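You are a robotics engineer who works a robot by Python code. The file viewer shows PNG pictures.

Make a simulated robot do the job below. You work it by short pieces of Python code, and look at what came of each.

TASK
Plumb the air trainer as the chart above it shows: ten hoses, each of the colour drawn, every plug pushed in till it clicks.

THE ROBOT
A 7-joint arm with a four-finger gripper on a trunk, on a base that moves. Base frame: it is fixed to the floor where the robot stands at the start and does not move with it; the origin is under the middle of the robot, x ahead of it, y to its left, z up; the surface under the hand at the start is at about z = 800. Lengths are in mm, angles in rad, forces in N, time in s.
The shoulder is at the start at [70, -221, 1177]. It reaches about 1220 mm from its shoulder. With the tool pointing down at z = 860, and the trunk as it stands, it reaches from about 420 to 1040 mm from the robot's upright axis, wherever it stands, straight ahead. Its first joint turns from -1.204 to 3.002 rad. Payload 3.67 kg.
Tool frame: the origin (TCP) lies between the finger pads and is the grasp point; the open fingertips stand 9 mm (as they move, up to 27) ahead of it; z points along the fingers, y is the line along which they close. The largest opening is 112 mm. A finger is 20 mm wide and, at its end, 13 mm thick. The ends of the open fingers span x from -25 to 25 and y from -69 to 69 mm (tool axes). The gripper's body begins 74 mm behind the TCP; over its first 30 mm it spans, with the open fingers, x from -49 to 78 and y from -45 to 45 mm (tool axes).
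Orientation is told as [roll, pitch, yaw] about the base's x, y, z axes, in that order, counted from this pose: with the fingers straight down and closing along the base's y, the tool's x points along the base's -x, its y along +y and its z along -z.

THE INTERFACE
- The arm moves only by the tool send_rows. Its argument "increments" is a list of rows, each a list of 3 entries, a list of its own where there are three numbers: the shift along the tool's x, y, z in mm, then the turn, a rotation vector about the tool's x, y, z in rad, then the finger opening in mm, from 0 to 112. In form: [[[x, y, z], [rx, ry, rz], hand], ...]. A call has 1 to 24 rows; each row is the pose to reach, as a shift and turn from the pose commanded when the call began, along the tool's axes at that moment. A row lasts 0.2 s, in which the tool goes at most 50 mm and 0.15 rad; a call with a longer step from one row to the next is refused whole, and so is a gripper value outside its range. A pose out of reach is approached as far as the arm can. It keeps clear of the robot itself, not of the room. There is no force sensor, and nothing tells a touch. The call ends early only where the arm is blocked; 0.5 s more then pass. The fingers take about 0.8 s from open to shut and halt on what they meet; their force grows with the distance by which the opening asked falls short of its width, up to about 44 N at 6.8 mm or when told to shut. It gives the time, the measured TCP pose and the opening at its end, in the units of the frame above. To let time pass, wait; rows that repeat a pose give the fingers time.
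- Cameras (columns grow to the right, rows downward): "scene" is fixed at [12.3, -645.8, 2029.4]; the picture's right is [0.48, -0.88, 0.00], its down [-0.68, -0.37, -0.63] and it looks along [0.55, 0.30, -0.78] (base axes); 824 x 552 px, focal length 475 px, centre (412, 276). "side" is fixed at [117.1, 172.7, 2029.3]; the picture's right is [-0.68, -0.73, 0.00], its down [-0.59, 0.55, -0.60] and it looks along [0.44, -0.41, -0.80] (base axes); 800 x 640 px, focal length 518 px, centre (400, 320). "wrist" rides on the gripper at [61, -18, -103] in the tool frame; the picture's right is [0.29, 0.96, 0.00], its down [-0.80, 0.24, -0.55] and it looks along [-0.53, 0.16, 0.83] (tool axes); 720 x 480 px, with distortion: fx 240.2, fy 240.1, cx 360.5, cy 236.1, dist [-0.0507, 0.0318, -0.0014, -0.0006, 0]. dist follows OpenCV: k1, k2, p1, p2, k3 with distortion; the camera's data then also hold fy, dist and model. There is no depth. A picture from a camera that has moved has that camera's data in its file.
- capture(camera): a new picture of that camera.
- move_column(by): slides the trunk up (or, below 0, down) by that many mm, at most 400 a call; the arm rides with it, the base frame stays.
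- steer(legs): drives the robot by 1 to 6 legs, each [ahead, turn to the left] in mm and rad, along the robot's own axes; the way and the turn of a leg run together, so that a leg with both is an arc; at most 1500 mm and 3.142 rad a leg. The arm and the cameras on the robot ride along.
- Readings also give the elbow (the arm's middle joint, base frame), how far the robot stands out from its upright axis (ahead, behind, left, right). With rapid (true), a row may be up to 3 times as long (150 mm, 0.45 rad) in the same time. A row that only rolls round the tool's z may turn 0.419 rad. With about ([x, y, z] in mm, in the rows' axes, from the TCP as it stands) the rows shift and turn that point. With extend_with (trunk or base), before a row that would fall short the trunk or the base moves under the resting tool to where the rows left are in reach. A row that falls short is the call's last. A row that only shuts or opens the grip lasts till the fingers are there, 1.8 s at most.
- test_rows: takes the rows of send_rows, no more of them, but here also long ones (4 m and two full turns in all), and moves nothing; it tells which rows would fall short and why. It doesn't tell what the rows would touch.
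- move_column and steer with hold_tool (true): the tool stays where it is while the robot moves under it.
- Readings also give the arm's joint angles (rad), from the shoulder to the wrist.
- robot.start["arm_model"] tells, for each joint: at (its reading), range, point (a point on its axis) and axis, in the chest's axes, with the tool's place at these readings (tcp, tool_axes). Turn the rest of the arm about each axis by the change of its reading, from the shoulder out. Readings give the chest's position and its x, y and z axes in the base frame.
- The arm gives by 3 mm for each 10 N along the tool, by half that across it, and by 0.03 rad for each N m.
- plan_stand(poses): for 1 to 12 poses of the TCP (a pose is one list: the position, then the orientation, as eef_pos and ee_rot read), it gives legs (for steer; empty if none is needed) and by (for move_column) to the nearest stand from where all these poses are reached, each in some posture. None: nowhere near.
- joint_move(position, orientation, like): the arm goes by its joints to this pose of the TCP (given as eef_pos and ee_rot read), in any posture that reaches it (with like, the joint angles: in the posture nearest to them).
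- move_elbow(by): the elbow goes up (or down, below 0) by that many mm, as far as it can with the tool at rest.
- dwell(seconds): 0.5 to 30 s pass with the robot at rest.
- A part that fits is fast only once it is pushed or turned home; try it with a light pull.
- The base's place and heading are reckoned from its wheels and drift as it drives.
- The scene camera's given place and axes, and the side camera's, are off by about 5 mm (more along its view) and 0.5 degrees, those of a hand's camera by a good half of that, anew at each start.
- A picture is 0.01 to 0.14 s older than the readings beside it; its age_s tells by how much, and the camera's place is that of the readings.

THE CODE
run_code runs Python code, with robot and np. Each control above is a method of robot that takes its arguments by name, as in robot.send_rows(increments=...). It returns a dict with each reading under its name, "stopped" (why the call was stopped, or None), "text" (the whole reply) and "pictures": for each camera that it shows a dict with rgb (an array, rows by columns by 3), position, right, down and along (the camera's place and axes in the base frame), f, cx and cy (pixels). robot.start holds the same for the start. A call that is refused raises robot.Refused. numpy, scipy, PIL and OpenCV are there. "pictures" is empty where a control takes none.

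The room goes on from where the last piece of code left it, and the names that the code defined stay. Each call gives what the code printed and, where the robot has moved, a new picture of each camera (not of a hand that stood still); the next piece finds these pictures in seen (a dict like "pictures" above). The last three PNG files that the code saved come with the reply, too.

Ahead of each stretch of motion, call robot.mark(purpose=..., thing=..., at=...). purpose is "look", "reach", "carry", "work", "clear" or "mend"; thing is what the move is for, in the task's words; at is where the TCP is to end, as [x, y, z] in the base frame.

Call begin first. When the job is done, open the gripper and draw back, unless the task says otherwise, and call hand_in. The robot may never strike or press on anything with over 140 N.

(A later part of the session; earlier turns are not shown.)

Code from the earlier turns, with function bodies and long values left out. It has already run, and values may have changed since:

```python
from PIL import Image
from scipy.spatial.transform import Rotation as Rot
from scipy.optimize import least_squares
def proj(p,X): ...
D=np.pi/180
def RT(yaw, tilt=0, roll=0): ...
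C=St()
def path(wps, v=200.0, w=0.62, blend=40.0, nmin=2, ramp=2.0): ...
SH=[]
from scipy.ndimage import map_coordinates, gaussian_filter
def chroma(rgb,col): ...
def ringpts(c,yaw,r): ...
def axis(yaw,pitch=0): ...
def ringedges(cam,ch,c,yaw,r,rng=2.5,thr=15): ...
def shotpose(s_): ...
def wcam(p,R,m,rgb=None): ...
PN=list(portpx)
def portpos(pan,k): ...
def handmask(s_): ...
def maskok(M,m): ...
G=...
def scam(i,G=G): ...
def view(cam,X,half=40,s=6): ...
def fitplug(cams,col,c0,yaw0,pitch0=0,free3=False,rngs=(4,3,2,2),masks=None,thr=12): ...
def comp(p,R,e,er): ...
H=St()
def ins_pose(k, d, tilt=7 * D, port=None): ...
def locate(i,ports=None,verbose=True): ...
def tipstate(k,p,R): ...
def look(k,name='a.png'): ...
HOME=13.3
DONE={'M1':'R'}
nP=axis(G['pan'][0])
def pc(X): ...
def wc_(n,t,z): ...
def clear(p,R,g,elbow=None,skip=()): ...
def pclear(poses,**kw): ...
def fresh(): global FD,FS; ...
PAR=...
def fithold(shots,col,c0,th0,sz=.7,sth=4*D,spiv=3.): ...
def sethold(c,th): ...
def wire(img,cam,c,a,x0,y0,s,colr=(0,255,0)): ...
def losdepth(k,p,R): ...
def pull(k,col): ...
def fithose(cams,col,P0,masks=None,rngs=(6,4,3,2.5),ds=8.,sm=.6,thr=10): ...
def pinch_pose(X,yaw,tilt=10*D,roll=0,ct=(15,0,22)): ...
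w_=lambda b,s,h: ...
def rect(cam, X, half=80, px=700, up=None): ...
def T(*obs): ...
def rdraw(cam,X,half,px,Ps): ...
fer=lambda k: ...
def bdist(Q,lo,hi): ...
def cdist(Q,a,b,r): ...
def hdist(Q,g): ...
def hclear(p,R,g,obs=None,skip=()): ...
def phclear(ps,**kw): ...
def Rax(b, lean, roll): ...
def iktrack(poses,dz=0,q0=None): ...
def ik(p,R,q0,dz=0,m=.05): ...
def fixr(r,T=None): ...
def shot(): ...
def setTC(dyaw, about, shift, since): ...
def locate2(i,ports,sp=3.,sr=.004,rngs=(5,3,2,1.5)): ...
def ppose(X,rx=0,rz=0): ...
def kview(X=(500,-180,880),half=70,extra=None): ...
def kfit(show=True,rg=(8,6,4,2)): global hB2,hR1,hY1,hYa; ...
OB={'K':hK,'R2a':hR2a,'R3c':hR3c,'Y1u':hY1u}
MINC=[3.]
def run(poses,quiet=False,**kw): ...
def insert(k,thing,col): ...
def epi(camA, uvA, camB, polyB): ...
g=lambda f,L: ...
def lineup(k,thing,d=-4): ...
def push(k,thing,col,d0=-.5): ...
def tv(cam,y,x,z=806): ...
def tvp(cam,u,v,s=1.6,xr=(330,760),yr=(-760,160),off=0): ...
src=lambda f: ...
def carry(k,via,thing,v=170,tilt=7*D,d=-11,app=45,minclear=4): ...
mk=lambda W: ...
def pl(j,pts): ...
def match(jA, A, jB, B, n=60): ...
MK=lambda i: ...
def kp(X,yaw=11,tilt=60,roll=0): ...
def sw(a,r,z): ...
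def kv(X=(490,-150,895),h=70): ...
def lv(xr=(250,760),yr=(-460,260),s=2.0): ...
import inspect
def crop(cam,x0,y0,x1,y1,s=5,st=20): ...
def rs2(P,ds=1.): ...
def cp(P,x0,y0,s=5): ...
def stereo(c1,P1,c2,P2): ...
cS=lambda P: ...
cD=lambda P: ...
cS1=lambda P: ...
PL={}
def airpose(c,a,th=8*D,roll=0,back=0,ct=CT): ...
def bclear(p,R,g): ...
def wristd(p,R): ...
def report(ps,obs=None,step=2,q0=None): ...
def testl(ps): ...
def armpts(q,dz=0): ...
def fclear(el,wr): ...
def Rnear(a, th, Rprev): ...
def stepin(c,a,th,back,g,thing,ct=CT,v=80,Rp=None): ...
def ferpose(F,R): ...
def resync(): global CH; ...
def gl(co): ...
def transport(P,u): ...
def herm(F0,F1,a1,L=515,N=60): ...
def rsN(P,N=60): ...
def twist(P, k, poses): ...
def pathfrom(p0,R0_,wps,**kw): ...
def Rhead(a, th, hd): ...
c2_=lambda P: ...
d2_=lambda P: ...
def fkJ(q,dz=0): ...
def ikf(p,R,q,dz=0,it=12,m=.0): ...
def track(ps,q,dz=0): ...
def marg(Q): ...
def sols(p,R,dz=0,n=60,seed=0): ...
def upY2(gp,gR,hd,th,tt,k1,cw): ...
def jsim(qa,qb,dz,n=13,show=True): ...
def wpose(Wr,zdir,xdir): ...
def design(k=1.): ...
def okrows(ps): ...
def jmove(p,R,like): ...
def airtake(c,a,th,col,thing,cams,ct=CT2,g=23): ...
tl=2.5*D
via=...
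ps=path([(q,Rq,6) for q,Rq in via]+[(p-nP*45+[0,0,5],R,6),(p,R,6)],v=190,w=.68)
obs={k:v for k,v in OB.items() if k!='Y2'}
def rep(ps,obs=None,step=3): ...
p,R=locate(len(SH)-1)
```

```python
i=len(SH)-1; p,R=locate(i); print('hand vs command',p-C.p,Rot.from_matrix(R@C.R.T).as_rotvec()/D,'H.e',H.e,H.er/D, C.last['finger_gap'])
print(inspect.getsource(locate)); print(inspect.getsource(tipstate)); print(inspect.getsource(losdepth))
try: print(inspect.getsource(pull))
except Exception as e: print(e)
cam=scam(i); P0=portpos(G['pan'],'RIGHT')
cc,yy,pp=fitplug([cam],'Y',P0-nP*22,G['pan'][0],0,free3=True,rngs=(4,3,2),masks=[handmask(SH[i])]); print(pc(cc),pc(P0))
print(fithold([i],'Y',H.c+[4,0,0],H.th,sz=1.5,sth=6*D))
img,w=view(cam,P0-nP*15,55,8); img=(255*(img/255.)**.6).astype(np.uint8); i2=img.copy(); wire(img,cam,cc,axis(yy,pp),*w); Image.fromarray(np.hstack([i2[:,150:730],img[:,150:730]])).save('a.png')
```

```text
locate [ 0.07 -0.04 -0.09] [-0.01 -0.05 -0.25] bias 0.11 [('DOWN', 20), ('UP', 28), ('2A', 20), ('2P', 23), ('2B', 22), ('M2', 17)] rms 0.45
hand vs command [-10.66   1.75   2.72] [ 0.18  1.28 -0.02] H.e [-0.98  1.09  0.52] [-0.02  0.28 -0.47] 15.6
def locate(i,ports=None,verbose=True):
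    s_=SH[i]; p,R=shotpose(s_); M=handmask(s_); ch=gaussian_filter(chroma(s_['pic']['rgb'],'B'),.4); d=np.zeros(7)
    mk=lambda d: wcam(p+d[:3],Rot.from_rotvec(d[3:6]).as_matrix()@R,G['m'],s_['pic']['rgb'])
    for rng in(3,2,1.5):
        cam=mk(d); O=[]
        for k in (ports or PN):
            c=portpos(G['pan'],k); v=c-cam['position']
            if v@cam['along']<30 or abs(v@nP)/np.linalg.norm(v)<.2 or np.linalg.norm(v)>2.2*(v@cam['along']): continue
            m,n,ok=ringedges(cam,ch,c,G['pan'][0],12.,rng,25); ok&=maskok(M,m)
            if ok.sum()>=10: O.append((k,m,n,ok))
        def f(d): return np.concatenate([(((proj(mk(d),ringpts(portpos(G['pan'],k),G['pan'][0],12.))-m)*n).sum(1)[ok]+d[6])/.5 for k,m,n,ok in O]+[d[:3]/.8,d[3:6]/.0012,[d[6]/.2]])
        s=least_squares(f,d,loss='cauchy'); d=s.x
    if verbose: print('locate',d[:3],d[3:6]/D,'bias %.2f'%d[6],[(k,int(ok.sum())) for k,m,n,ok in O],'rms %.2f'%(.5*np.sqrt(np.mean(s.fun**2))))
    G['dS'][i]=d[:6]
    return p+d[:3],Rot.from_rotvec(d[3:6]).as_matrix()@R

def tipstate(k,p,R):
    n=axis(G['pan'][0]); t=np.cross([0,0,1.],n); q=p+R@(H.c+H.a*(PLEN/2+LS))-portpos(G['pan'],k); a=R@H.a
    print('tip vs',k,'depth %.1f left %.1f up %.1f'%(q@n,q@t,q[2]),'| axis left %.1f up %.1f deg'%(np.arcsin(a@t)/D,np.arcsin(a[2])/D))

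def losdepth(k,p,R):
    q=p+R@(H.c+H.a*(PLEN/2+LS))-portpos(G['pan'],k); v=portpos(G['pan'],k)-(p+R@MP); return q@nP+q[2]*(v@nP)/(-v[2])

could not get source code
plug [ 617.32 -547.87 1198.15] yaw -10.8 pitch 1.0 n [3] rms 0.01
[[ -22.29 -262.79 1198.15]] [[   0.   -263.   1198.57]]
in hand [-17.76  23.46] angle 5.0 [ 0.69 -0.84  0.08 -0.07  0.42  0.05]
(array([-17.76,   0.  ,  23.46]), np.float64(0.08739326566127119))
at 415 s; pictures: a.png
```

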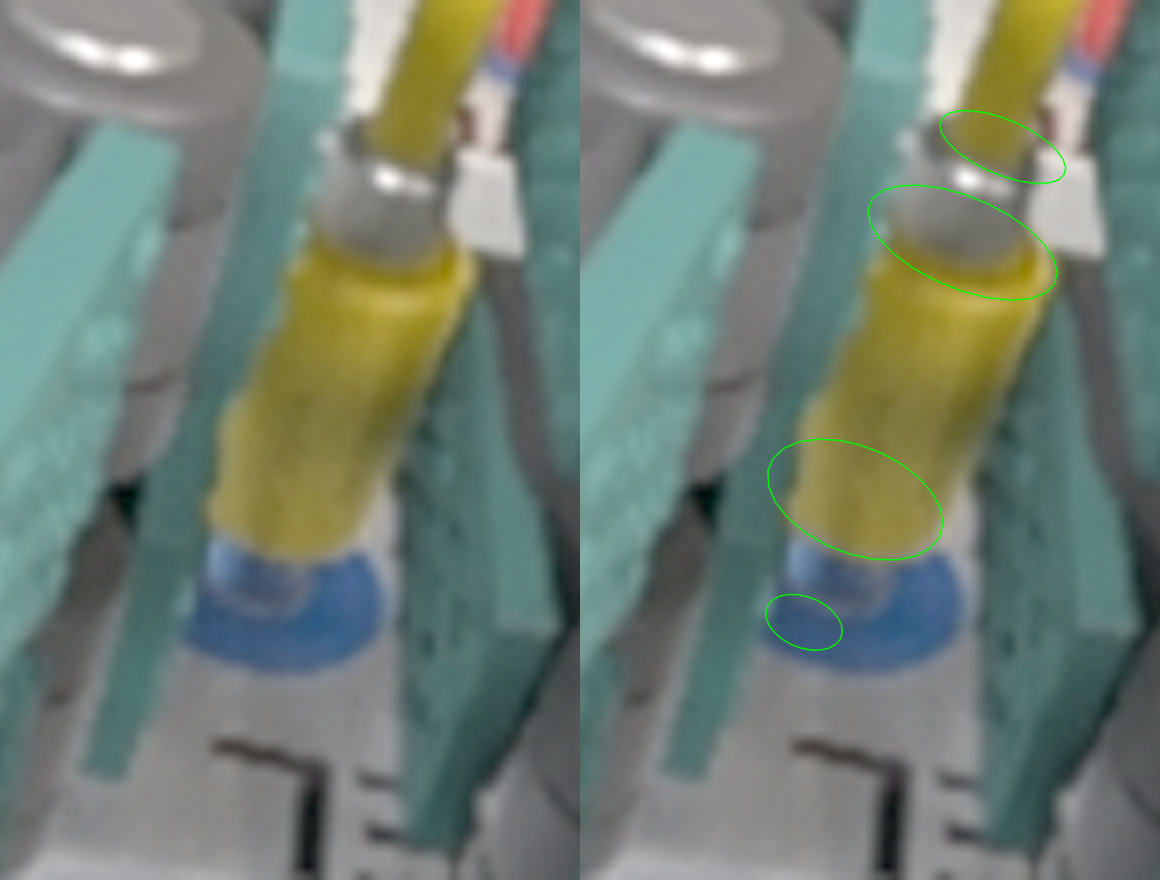

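```python
print(PAR)
# ring position straight from the picture
ch=gaussian_filter(chroma(cam['rgb'],'B'),.4)
def ringfit(cam,k,M):
    ch=gaussian_filter(chroma(cam['rgb'],'B'),.4); c0=portpos(G['pan'],k); t=np.cross([0,0,1.],nP); x=np.zeros(2)
    for rng in (3,2,1.5):
        m,n,ok=ringedges(cam,ch,c0+t*x[0]+[0,0,x[1]],G['pan'][0],12.,rng,12); ok&=maskok(M,m)
        s=least_squares(lambda v:((proj(cam,ringpts(c0+t*v[0]+[0,0,v[1]],G['pan'][0],12.))-m)*n).sum(1)[ok],x,loss='cauchy',f_scale=.3); x=s.x
    print(k,'ring offset left,up',x,ok.sum(),s.fun.std()); return x
ringfit(scam(i-1),'RIGHT',handmask(SH[i-1]))
for j in (i-2,i-1,i):
    for z0 in (21,23,25):
        print(j,z0,end=' '); fithold([j],'Y',np.array([-22+(j==i)*4-(z0-23)*.67,0,z0]),3*D,sz=.1,sth=20*D,spiv=10)
for th in (2,5,8):
    cH=np.array([-17.76,0,23.46]); aH=np.array([-np.cos(th*D),0,np.sin(th*D)]); cw=p+R@cH; aw=R@aH; s=((P0-cw)@nP)/(aw@nP); print(th,'axis at face',pc(cw+aw*s)-pc(P0),'depth',28-s,'pitch',np.arcsin(aw[2])/D)
```

```text
[-22.12 -14.93  13.34]
RIGHT ring offset left,up [ 0.1  -0.13] 15 0.24332822975042528
166 21 in hand [-20.31  21.2 ] angle 4.9 [-0.88  0.99 -0.04  0.01  0.09  0.04]
166 23 in hand [-21.66  23.05] angle 3.4 [-0.48  0.54 -0.02  0.01  0.02  0.03]
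166 25 in hand [-23.01  24.9 ] angle 2.0 [-0.33  0.37 -0.02  0.   -0.05  0.03]
167 21 in hand [-20.18  21.19] angle 4.8 [-0.19  0.21 -0.01  0.    0.09  0.05]
167 23 in hand [-21.53  23.02] angle 3.2 [-0.09  0.11 -0.    0.    0.01  0.05]
167 25 in hand [-22.86  24.85] angle 1.6 [-0.02  0.03 -0.    0.   -0.07  0.05]
168 21 in hand [-16.32  21.39] angle 6.8 [ 0.6  -0.7   0.04 -0.01  0.19  0.03]
168 23 in hand [-17.59  23.24] angle 5.3 [ 0.71 -0.81  0.04 -0.01  0.12  0.04]
168 25 in hand [-18.87  25.06] angle 3.6 [ 0.79 -0.89  0.04 -0.01  0.03  0.05]
2 axis at face [[ 0.   -0.25  1.33]] depth 4.779133407668077 pitch -0.5148746811459886
5 axis at face [[ 0.   -0.25  0.11]] depth 4.736296419484535 pitch -3.5148716621041585
8 axis at face [[-0.   -0.25 -1.12]] depth 4.629124756385675 pitch -6.514868623562668
at 415 s; pictures: none, as the robot has not moved
```

```python
def locate2(i,sp=3.,sr=.02,verbose=True):
    s_=SH[i]; p,R=shotpose(s_); M=handmask(s_); ch=gaussian_filter(chroma(s_['pic']['rgb'],'B'),.4); d=np.r_[G['dS'].get(i,np.zeros(6)),0]
    mk=lambda d: wcam(p+d[:3],Rot.from_rotvec(d[3:6]).as_matrix()@R,G['m'],s_['pic']['rgb'])
    for rng in(3,2,1.5):
        cam=mk(d); O=[]
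        for k in PN:
            c=portpos(G['pan'],k); v=c-cam['position']
            if DONE.get(k)=='B' or v@cam['along']<30 or abs(v@nP)/np.linalg.norm(v)<.2 or np.linalg.norm(v)>2.2*(v@cam['along']): continue
            m,n,ok=ringedges(cam,ch,c,G['pan'][0],12.,rng,25); ok&=maskok(M,m)
            if ok.sum()>=10: O.append((k,m,n,ok))
        def f(d): return np.concatenate([(((proj(mk(d),ringpts(portpos(G['pan'],k),G['pan'][0],12.))-m)*n).sum(1)[ok]+d[6])/.3 for k,m,n,ok in O]+[d[:3]/sp,d[3:6]/sr,[d[6]/.2]])
        s=least_squares(f,d,loss='cauchy'); d=s.x
    cov=np.linalg.inv(s.jac.T@s.jac)
    if verbose: print('locate2',d[:3],d[3:6]/D,'sd',np.sqrt(np.diag(cov))[3:6]/D,[(k,int(ok.sum())) for k,m,n,ok in O],'rms %.2f'%(.3*np.sqrt(np.mean(s.fun**2))))
    return p+d[:3],Rot.from_rotvec(d[3:6]).as_matrix()@R
p_,R_=locate2(167); tipstate('RIGHT',p_,R_)
p_,R_=locate2(168); tipstate('RIGHT',p_,R_)
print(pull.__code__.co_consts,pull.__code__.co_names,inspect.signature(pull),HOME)
```

```text
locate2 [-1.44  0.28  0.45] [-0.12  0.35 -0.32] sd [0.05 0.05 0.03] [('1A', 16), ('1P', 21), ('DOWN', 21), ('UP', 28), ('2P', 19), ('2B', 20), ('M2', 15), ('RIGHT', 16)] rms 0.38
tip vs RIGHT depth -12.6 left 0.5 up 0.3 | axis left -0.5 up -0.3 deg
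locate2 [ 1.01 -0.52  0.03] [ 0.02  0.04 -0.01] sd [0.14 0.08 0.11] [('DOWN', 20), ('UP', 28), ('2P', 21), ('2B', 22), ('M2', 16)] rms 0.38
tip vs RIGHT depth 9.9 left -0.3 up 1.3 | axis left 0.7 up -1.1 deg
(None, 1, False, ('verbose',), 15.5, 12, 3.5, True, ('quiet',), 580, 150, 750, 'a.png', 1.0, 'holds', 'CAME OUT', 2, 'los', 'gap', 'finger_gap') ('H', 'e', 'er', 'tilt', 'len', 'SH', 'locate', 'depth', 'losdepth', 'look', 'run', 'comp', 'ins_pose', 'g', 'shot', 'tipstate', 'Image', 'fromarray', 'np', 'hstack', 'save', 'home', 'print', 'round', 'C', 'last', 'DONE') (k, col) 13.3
at 415 s; pictures: none, as the robot has not moved
```

```python
sethold(np.array([-17.7,0,23.3]),4.6*D); H.tilt=5.9*D
robot.mark(purpose='mend',thing='yellow hose plug into SWIVEL RIGHT',at=ins_pose('RIGHT',-2.5,H.tilt)[0].tolist())
MINC[0]=0.
run([(*comp(*ins_pose('RIGHT',d,t_),H.e,H.er),6) for d,t_ in((7,2.5*D),(2,4*D),(-2.5,H.tilt))]); MINC[0]=3.
shot(); i=len(SH)-1; p,R=locate(i)
for z0 in (22,23.3,24.5): fithold([i],'Y',np.array([-17.8-(z0-23)*.67,0,z0]),4*D,sz=.1,sth=20*D,spiv=10)
sethold(*fithold([i],'Y',H.c.copy(),H.th,sz=.5,sth=4*D)); tipstate('RIGHT',p,R); look('RIGHT')
H.e=p-C.p; H.er=Rot.from_matrix(R@C.R.T).as_rotvec(); print(H.e,H.er/D)
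```

```text
t 415.8 pos [ 590.79 -547.82 1219.3 ] err [ 0.48 -2.33  0.53] rot err deg [ 0.23 -0.04 -0.05] gap 15.6 stopped None q [2.178, 1.054, 0.82, 1.518, 1.826, 1.288, -2.684] elbow [ 106. -663. 1515.]
locate [-1.11  0.5   0.37] [-0.03  0.27 -0.25] bias 0.11 [('1P', 24), ('1B', 14), ('DOWN', 21), ('UP', 28), ('2A', 21), ('2P', 21), ('2B', 20), ('IN', 11), ('M1', 12), ('M2', 19), ('RIGHT', 12)] rms 0.48
in hand [-16.51  22.18] angle 5.7 [-0.48  0.54 -0.02  0.01  0.08  0.06]
in hand [-17.32  23.39] angle 4.9 [-0.29  0.33 -0.01  0.    0.04  0.07]
in hand [-18.08  24.48] angle 3.8 [-0.28  0.32 -0.01  0.   -0.01  0.07]
in hand [-17.3   23.35] angle 4.9 [-0.3   0.33 -0.    0.04  0.06  0.13]
tip vs RIGHT depth -1.7 left -2.7 up 0.1 | axis left 0.2 up 1.1 deg
[-0.22 -1.94  0.74] [ 0.15  0.21 -0.27]
at 416 s; pictures: scene, wrist, side, a.png
```

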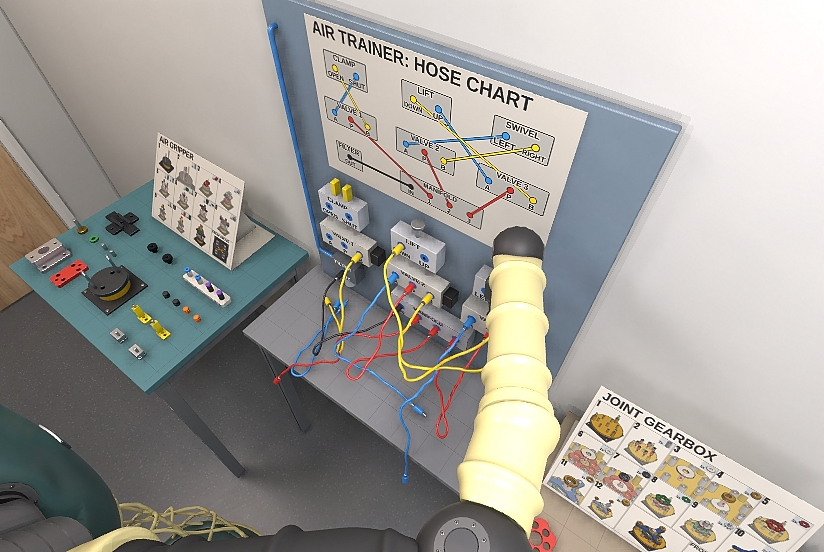

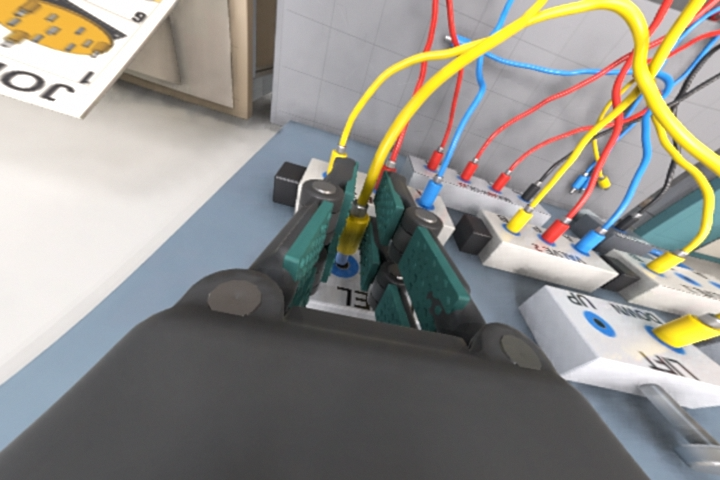

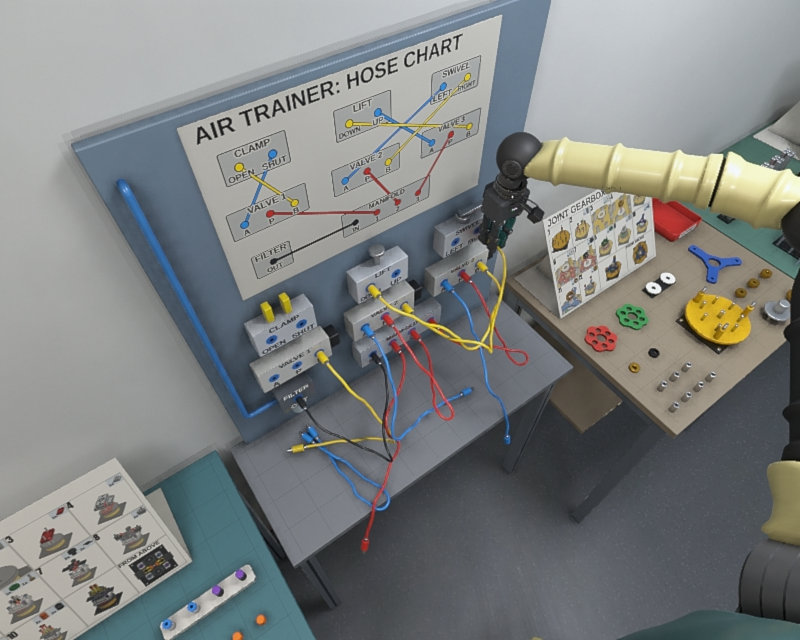

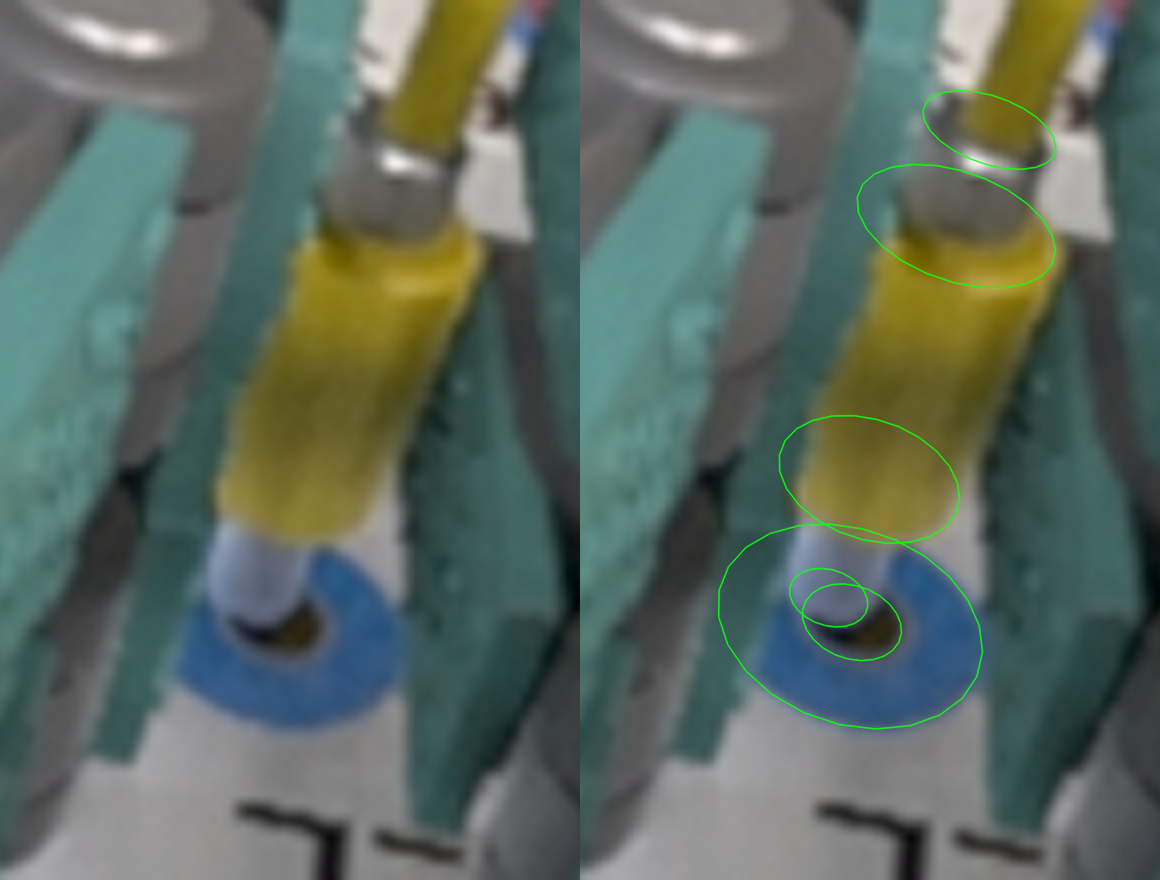

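```python
H.tilt=6.2*D; H.e=np.array([-.98,.8,.5]); H.er=np.array([0,.25,-.4])*D
MINC[0]=0.
run([(*comp(*ins_pose('RIGHT',d,H.tilt),H.e,H.er),6) for d in(-10,-10,-6,-2.5)]); MINC[0]=3.
shot(); i=len(SH)-1; p,R=locate(i); tipstate('RIGHT',p,R); look('RIGHT')
H.e=p-C.p; H.er=Rot.from_matrix(R@C.R.T).as_rotvec(); print(H.e,H.er/D)
```

```text
t 417.3 pos [ 591.38 -545.41 1218.9 ] err [ 0.79 -0.18  0.15] rot err deg [-0.03 -0.02 -0.01] gap 15.6 stopped None q [2.176, 1.051, 0.819, 1.52, 1.82, 1.283, -2.677] elbow [ 104. -661. 1515.]
locate [-0.92  0.38  0.73] [-0.09  0.35 -0.22] bias 0.10 [('1P', 22), ('1B', 10), ('DOWN', 21), ('UP', 28), ('2A', 19), ('2P', 19), ('2B', 20), ('M1', 16), ('M2', 16), ('RIGHT', 13)] rms 0.48
tip vs RIGHT depth -1.3 left -0.2 up -0.4 | axis left 0.2 up 1.3 deg
[0.18 0.35 0.16] [-0.15  0.34 -0.22]
at 417 s; pictures: scene, wrist, side, a.png
```

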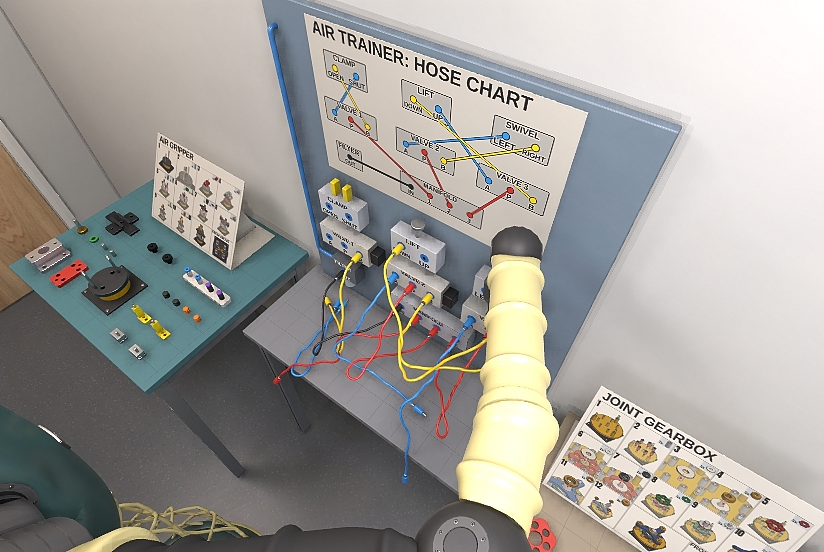

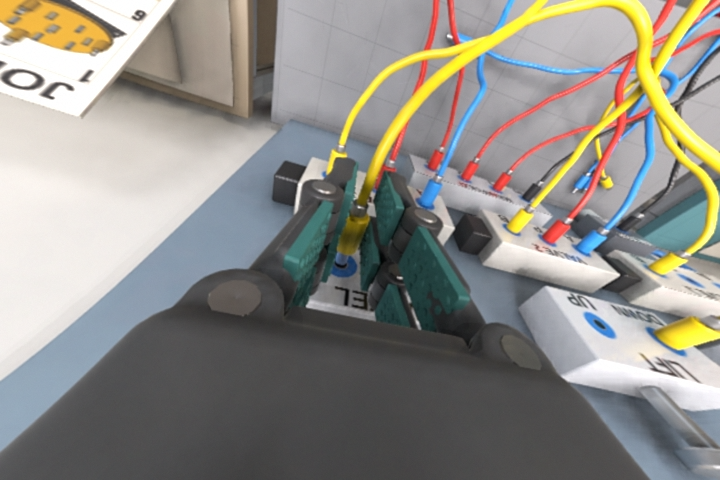

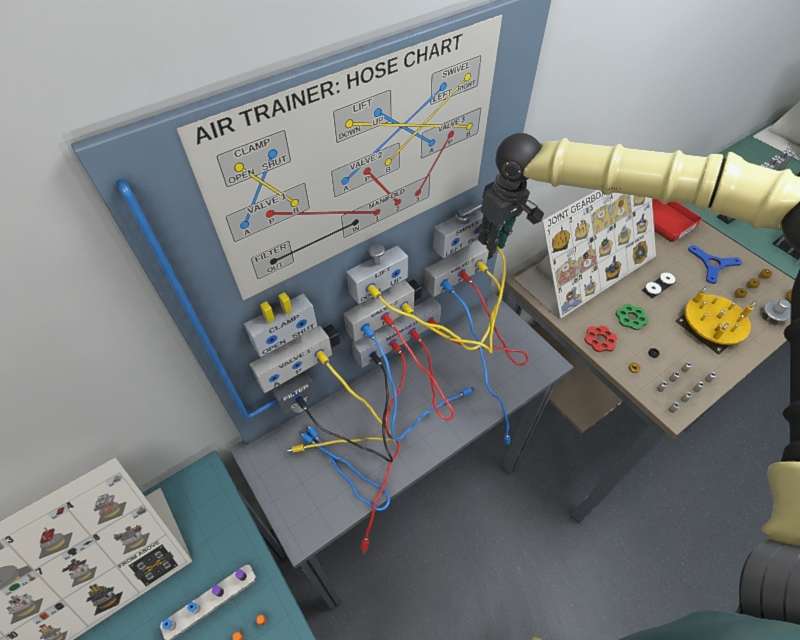

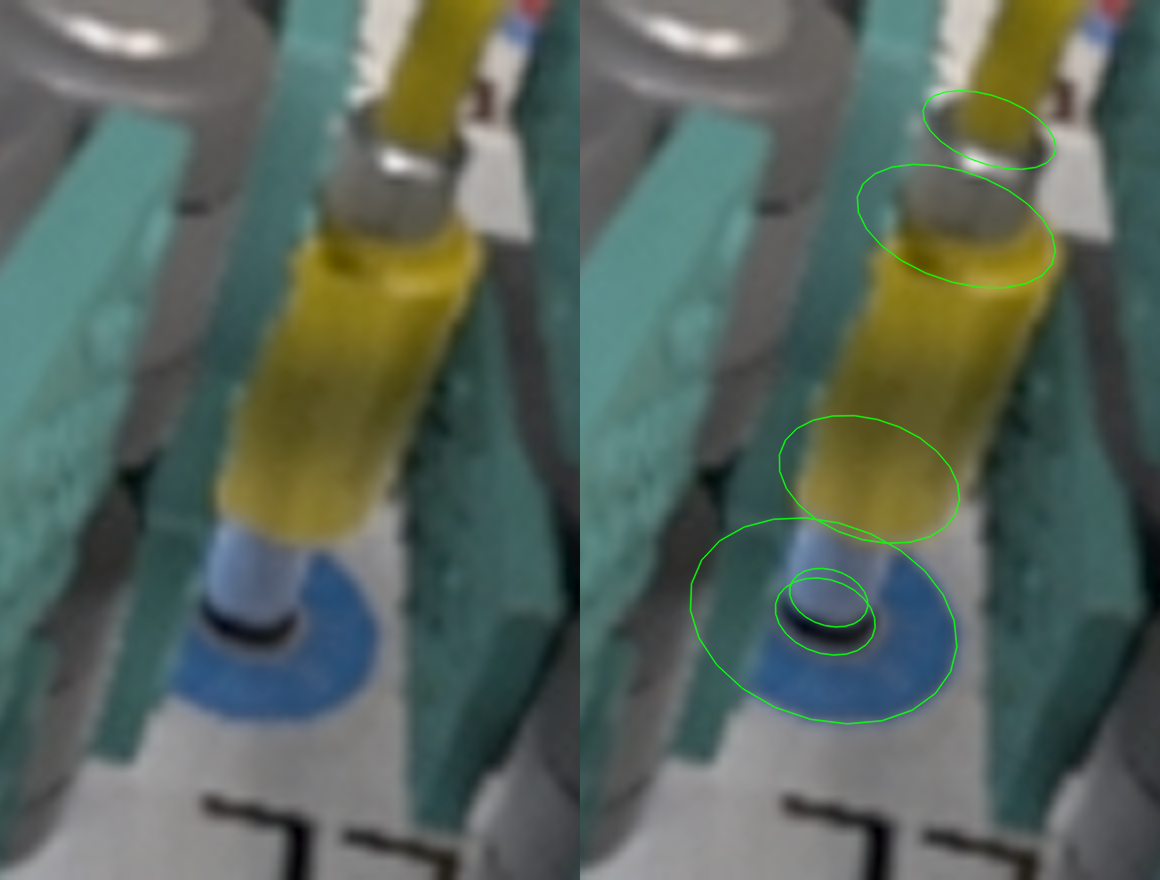

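```python
robot.mark(purpose='work',thing='yellow hose plug into SWIVEL RIGHT',at=ins_pose('RIGHT',HOME,H.tilt)[0].tolist())
MINC[0]=0.
run([(*comp(*ins_pose('RIGHT',d,H.tilt),H.e,H.er),6) for d in(2,5.5,9)]); MINC[0]=3.
shot(); i=len(SH)-1; p,R=locate(i); tipstate('RIGHT',p,R); look('RIGHT'); print(losdepth('RIGHT',p,R)); fithold([i],'Y',H.c.copy(),H.th,sz=.5,sth=4*D)
```

```text
t 418.2 pos [ 599.48 -545.28 1219.2 ] err [-1.35  1.    0.11] rot err deg [-0.08  0.05  0.24] gap 15.6 stopped None q [2.162, 1.033, 0.824, 1.492, 1.833, 1.281, -2.691] elbow [ 112. -657. 1519.]
locate [ 1.05 -0.26  0.26] [-0.02  0.33  0.01] bias -0.00 [('1B', 19), ('DOWN', 21), ('UP', 28), ('2A', 20), ('2P', 20), ('2B', 18), ('M1', 13), ('M2', 15), ('3A', 15)] rms 0.46
tip vs RIGHT depth 8.8 left 0.8 up -0.4 | axis left 0.5 up 1.2 deg
8.428551536313268
in hand [-17.49  23.27] angle 4.2 [-0.2   0.26 -0.04 -0.01 -0.17 -0.06]
at 418 s; pictures: scene, wrist, side, a.png
```

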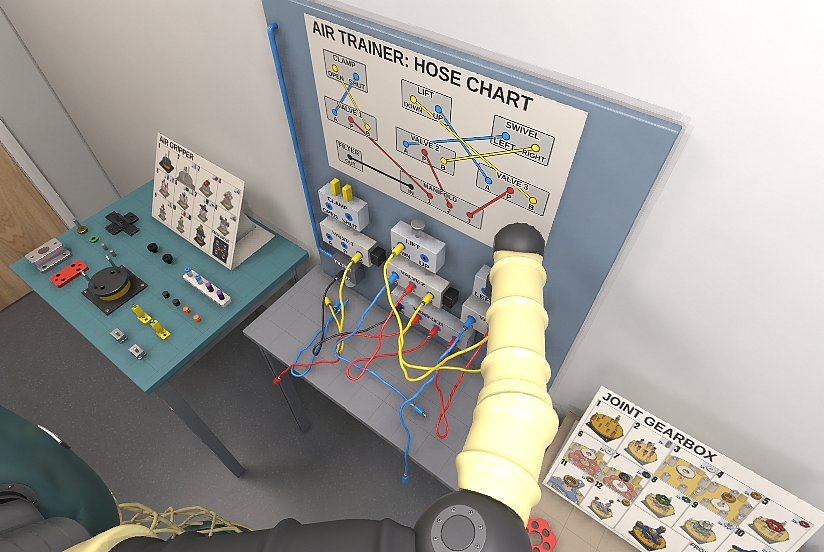

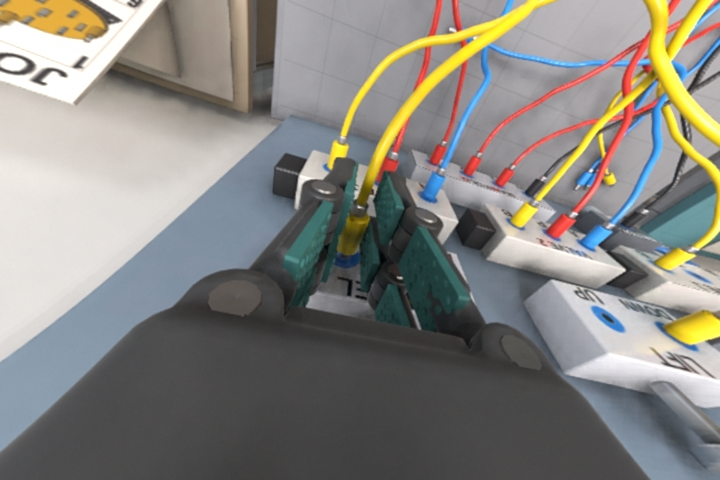

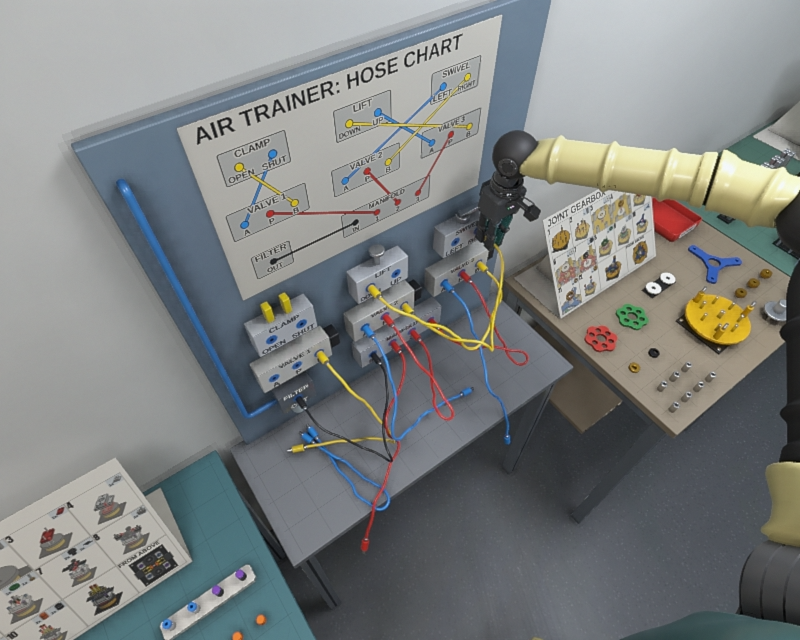

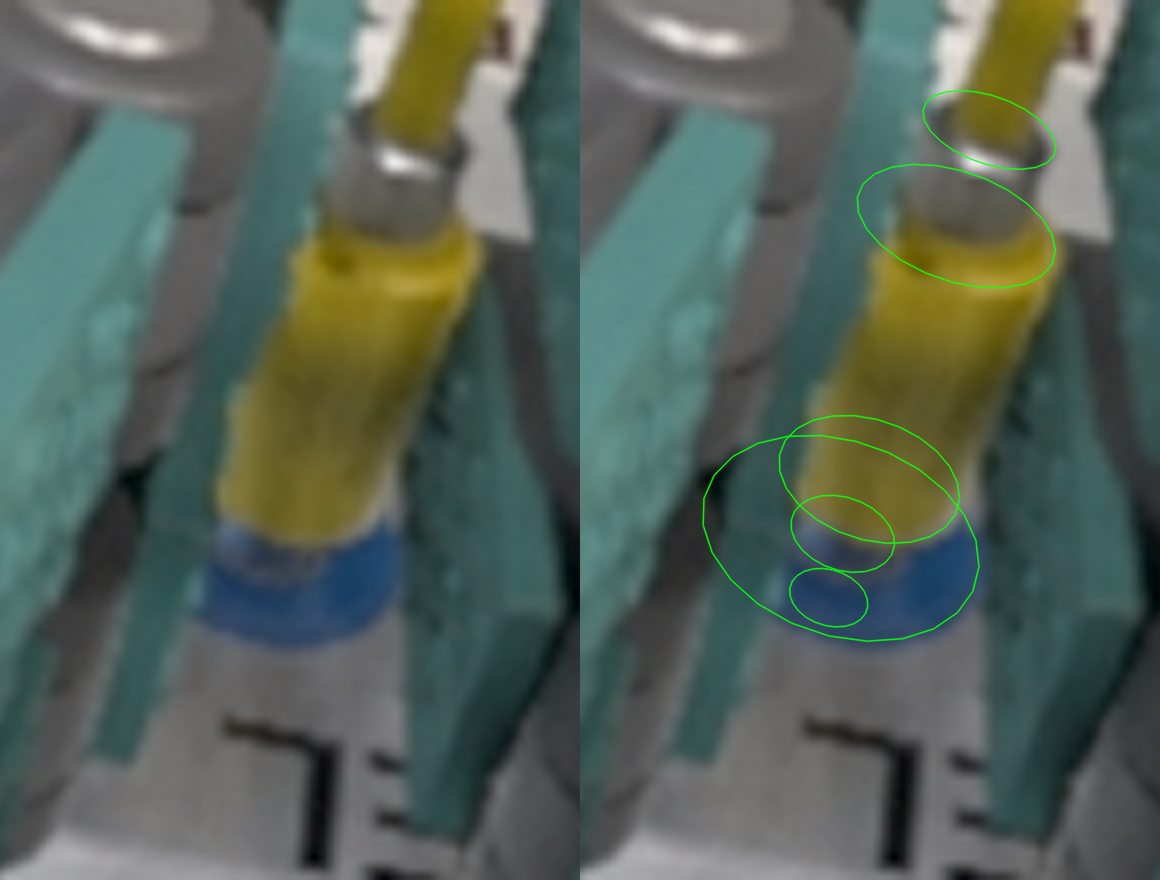

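```python
push('RIGHT','yellow hose plug into SWIVEL RIGHT','Y',10)
```

```text
tip vs RIGHT depth 15.3 left 0.5 up -0.1 | axis left 0.6 up 0.9 deg
tip vs RIGHT depth 15.3 left 0.5 up 0.0 | axis left 0.4 up 1.6 deg
holds 15.28 15.32 los 15.2 15.34 gap 15.6
at 420 s; pictures: scene, wrist, side, a.png
```

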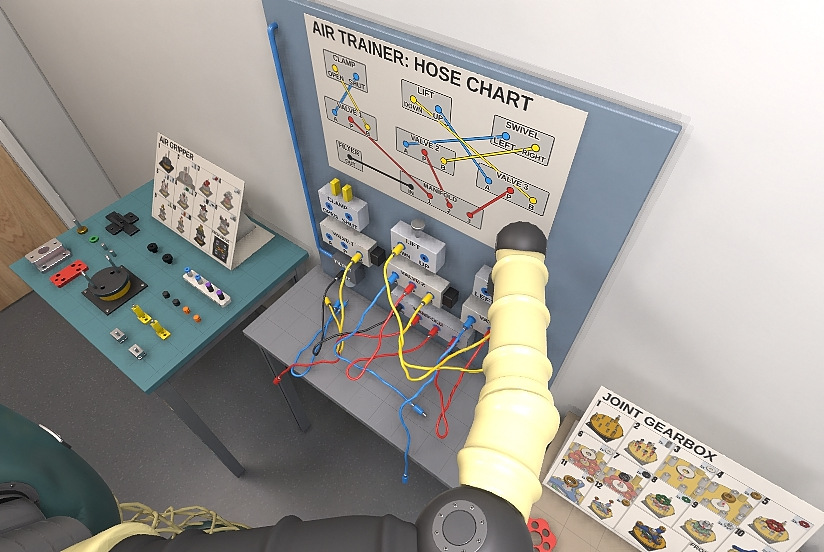

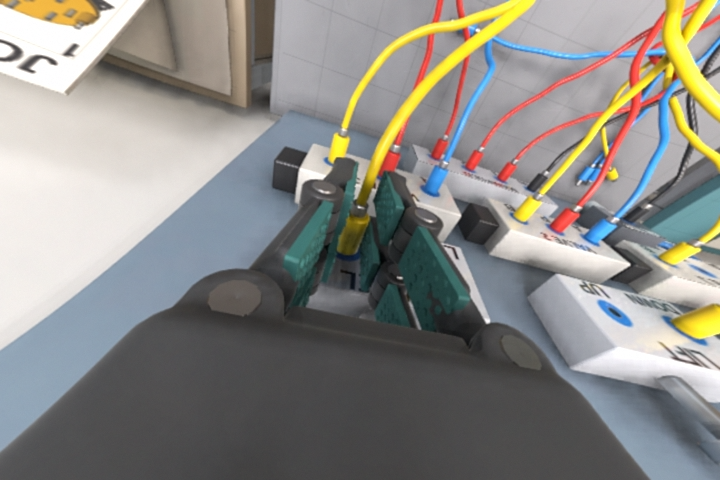

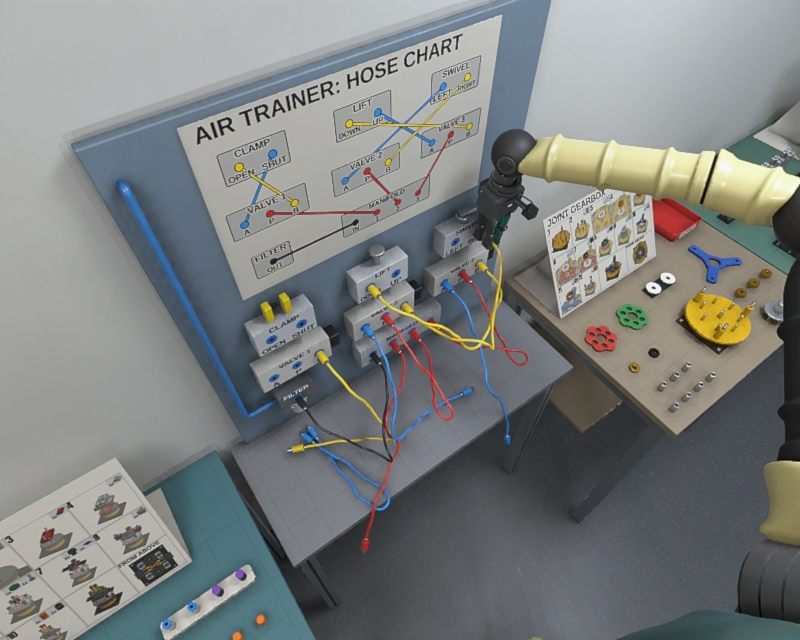

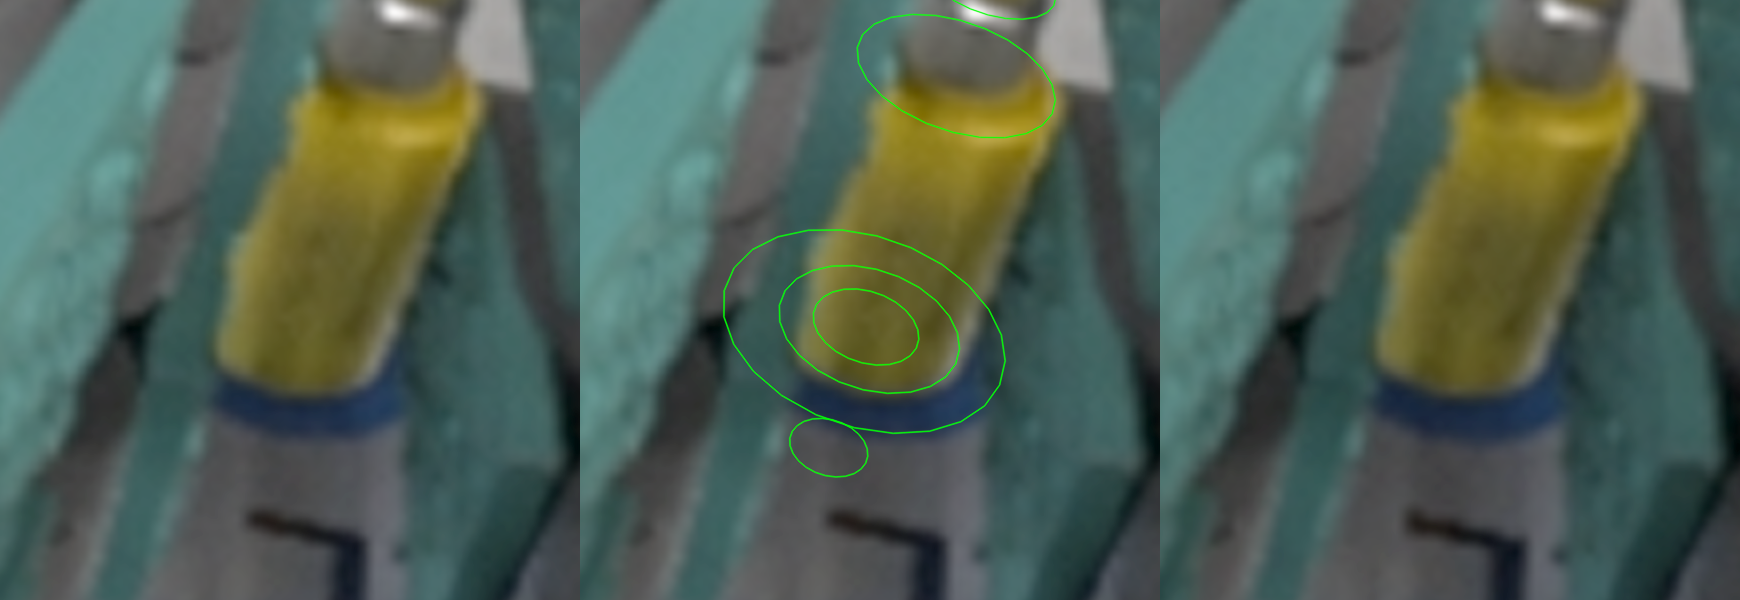

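```python
fresh()
Image.fromarray(crop(FS,330,200,540,500)).save('a.png')
Image.fromarray(crop(FD,350,220,560,470)).save('b.png')
WY=[j for j in range(len(SH)) if 400<SH[j]['last']['time']<405.5]; print(WY)
B3=fithose([FS,FD]+[scam(j) for j in WY],'B',OB['B3'],masks=[None,None]+[handmask(SH[j]) for j in WY],rngs=(4,3,2.5)); print(np.round(pc(B3[-32::2])).astype(int).tolist())
a=B3[-1]-B3[-4]; a/=np.linalg.norm(a)
PL['B3']=fitplug([scam(j) for j in WY]+[FS,FD],'B',B3[-1]+a*17,np.arctan2(a[1],a[0]),-15*D,free3=True,rngs=(6,4,3,2)); print(pc(PL['B3'][0]))
```

```text
[163, 164, 165, 166]
code15:20: RuntimeWarning: invalid value encountered in cast
  u=np.clip(np.round(m).astype(int),0,[719,479]); return M[u[:,1],u[:,0]]==0
hose B N 66 seen [64, 64, 5, 3, 2, 2] len 516
[[-200, 105, 894], [-197, 93, 885], [-192, 79, 879], [-189, 64, 874], [-186, 49, 870], [-181, 34, 867], [-175, 20, 864], [-172, 5, 859], [-170, -10, 853], [-170, -24, 847], [-168, -39, 841], [-166, -54, 837], [-165, -68, 832], [-165, -84, 828], [-166, -99, 823], [-168, -114, 819]]
plug [ 490.63 -406.86  810.97] yaw -95.7 pitch -16.6 n [26, 25, 24, 25, 26, 20] rms 0.45
[[-166.3  -139.52  810.97]]
at 420 s; pictures: a.png, b.png
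```

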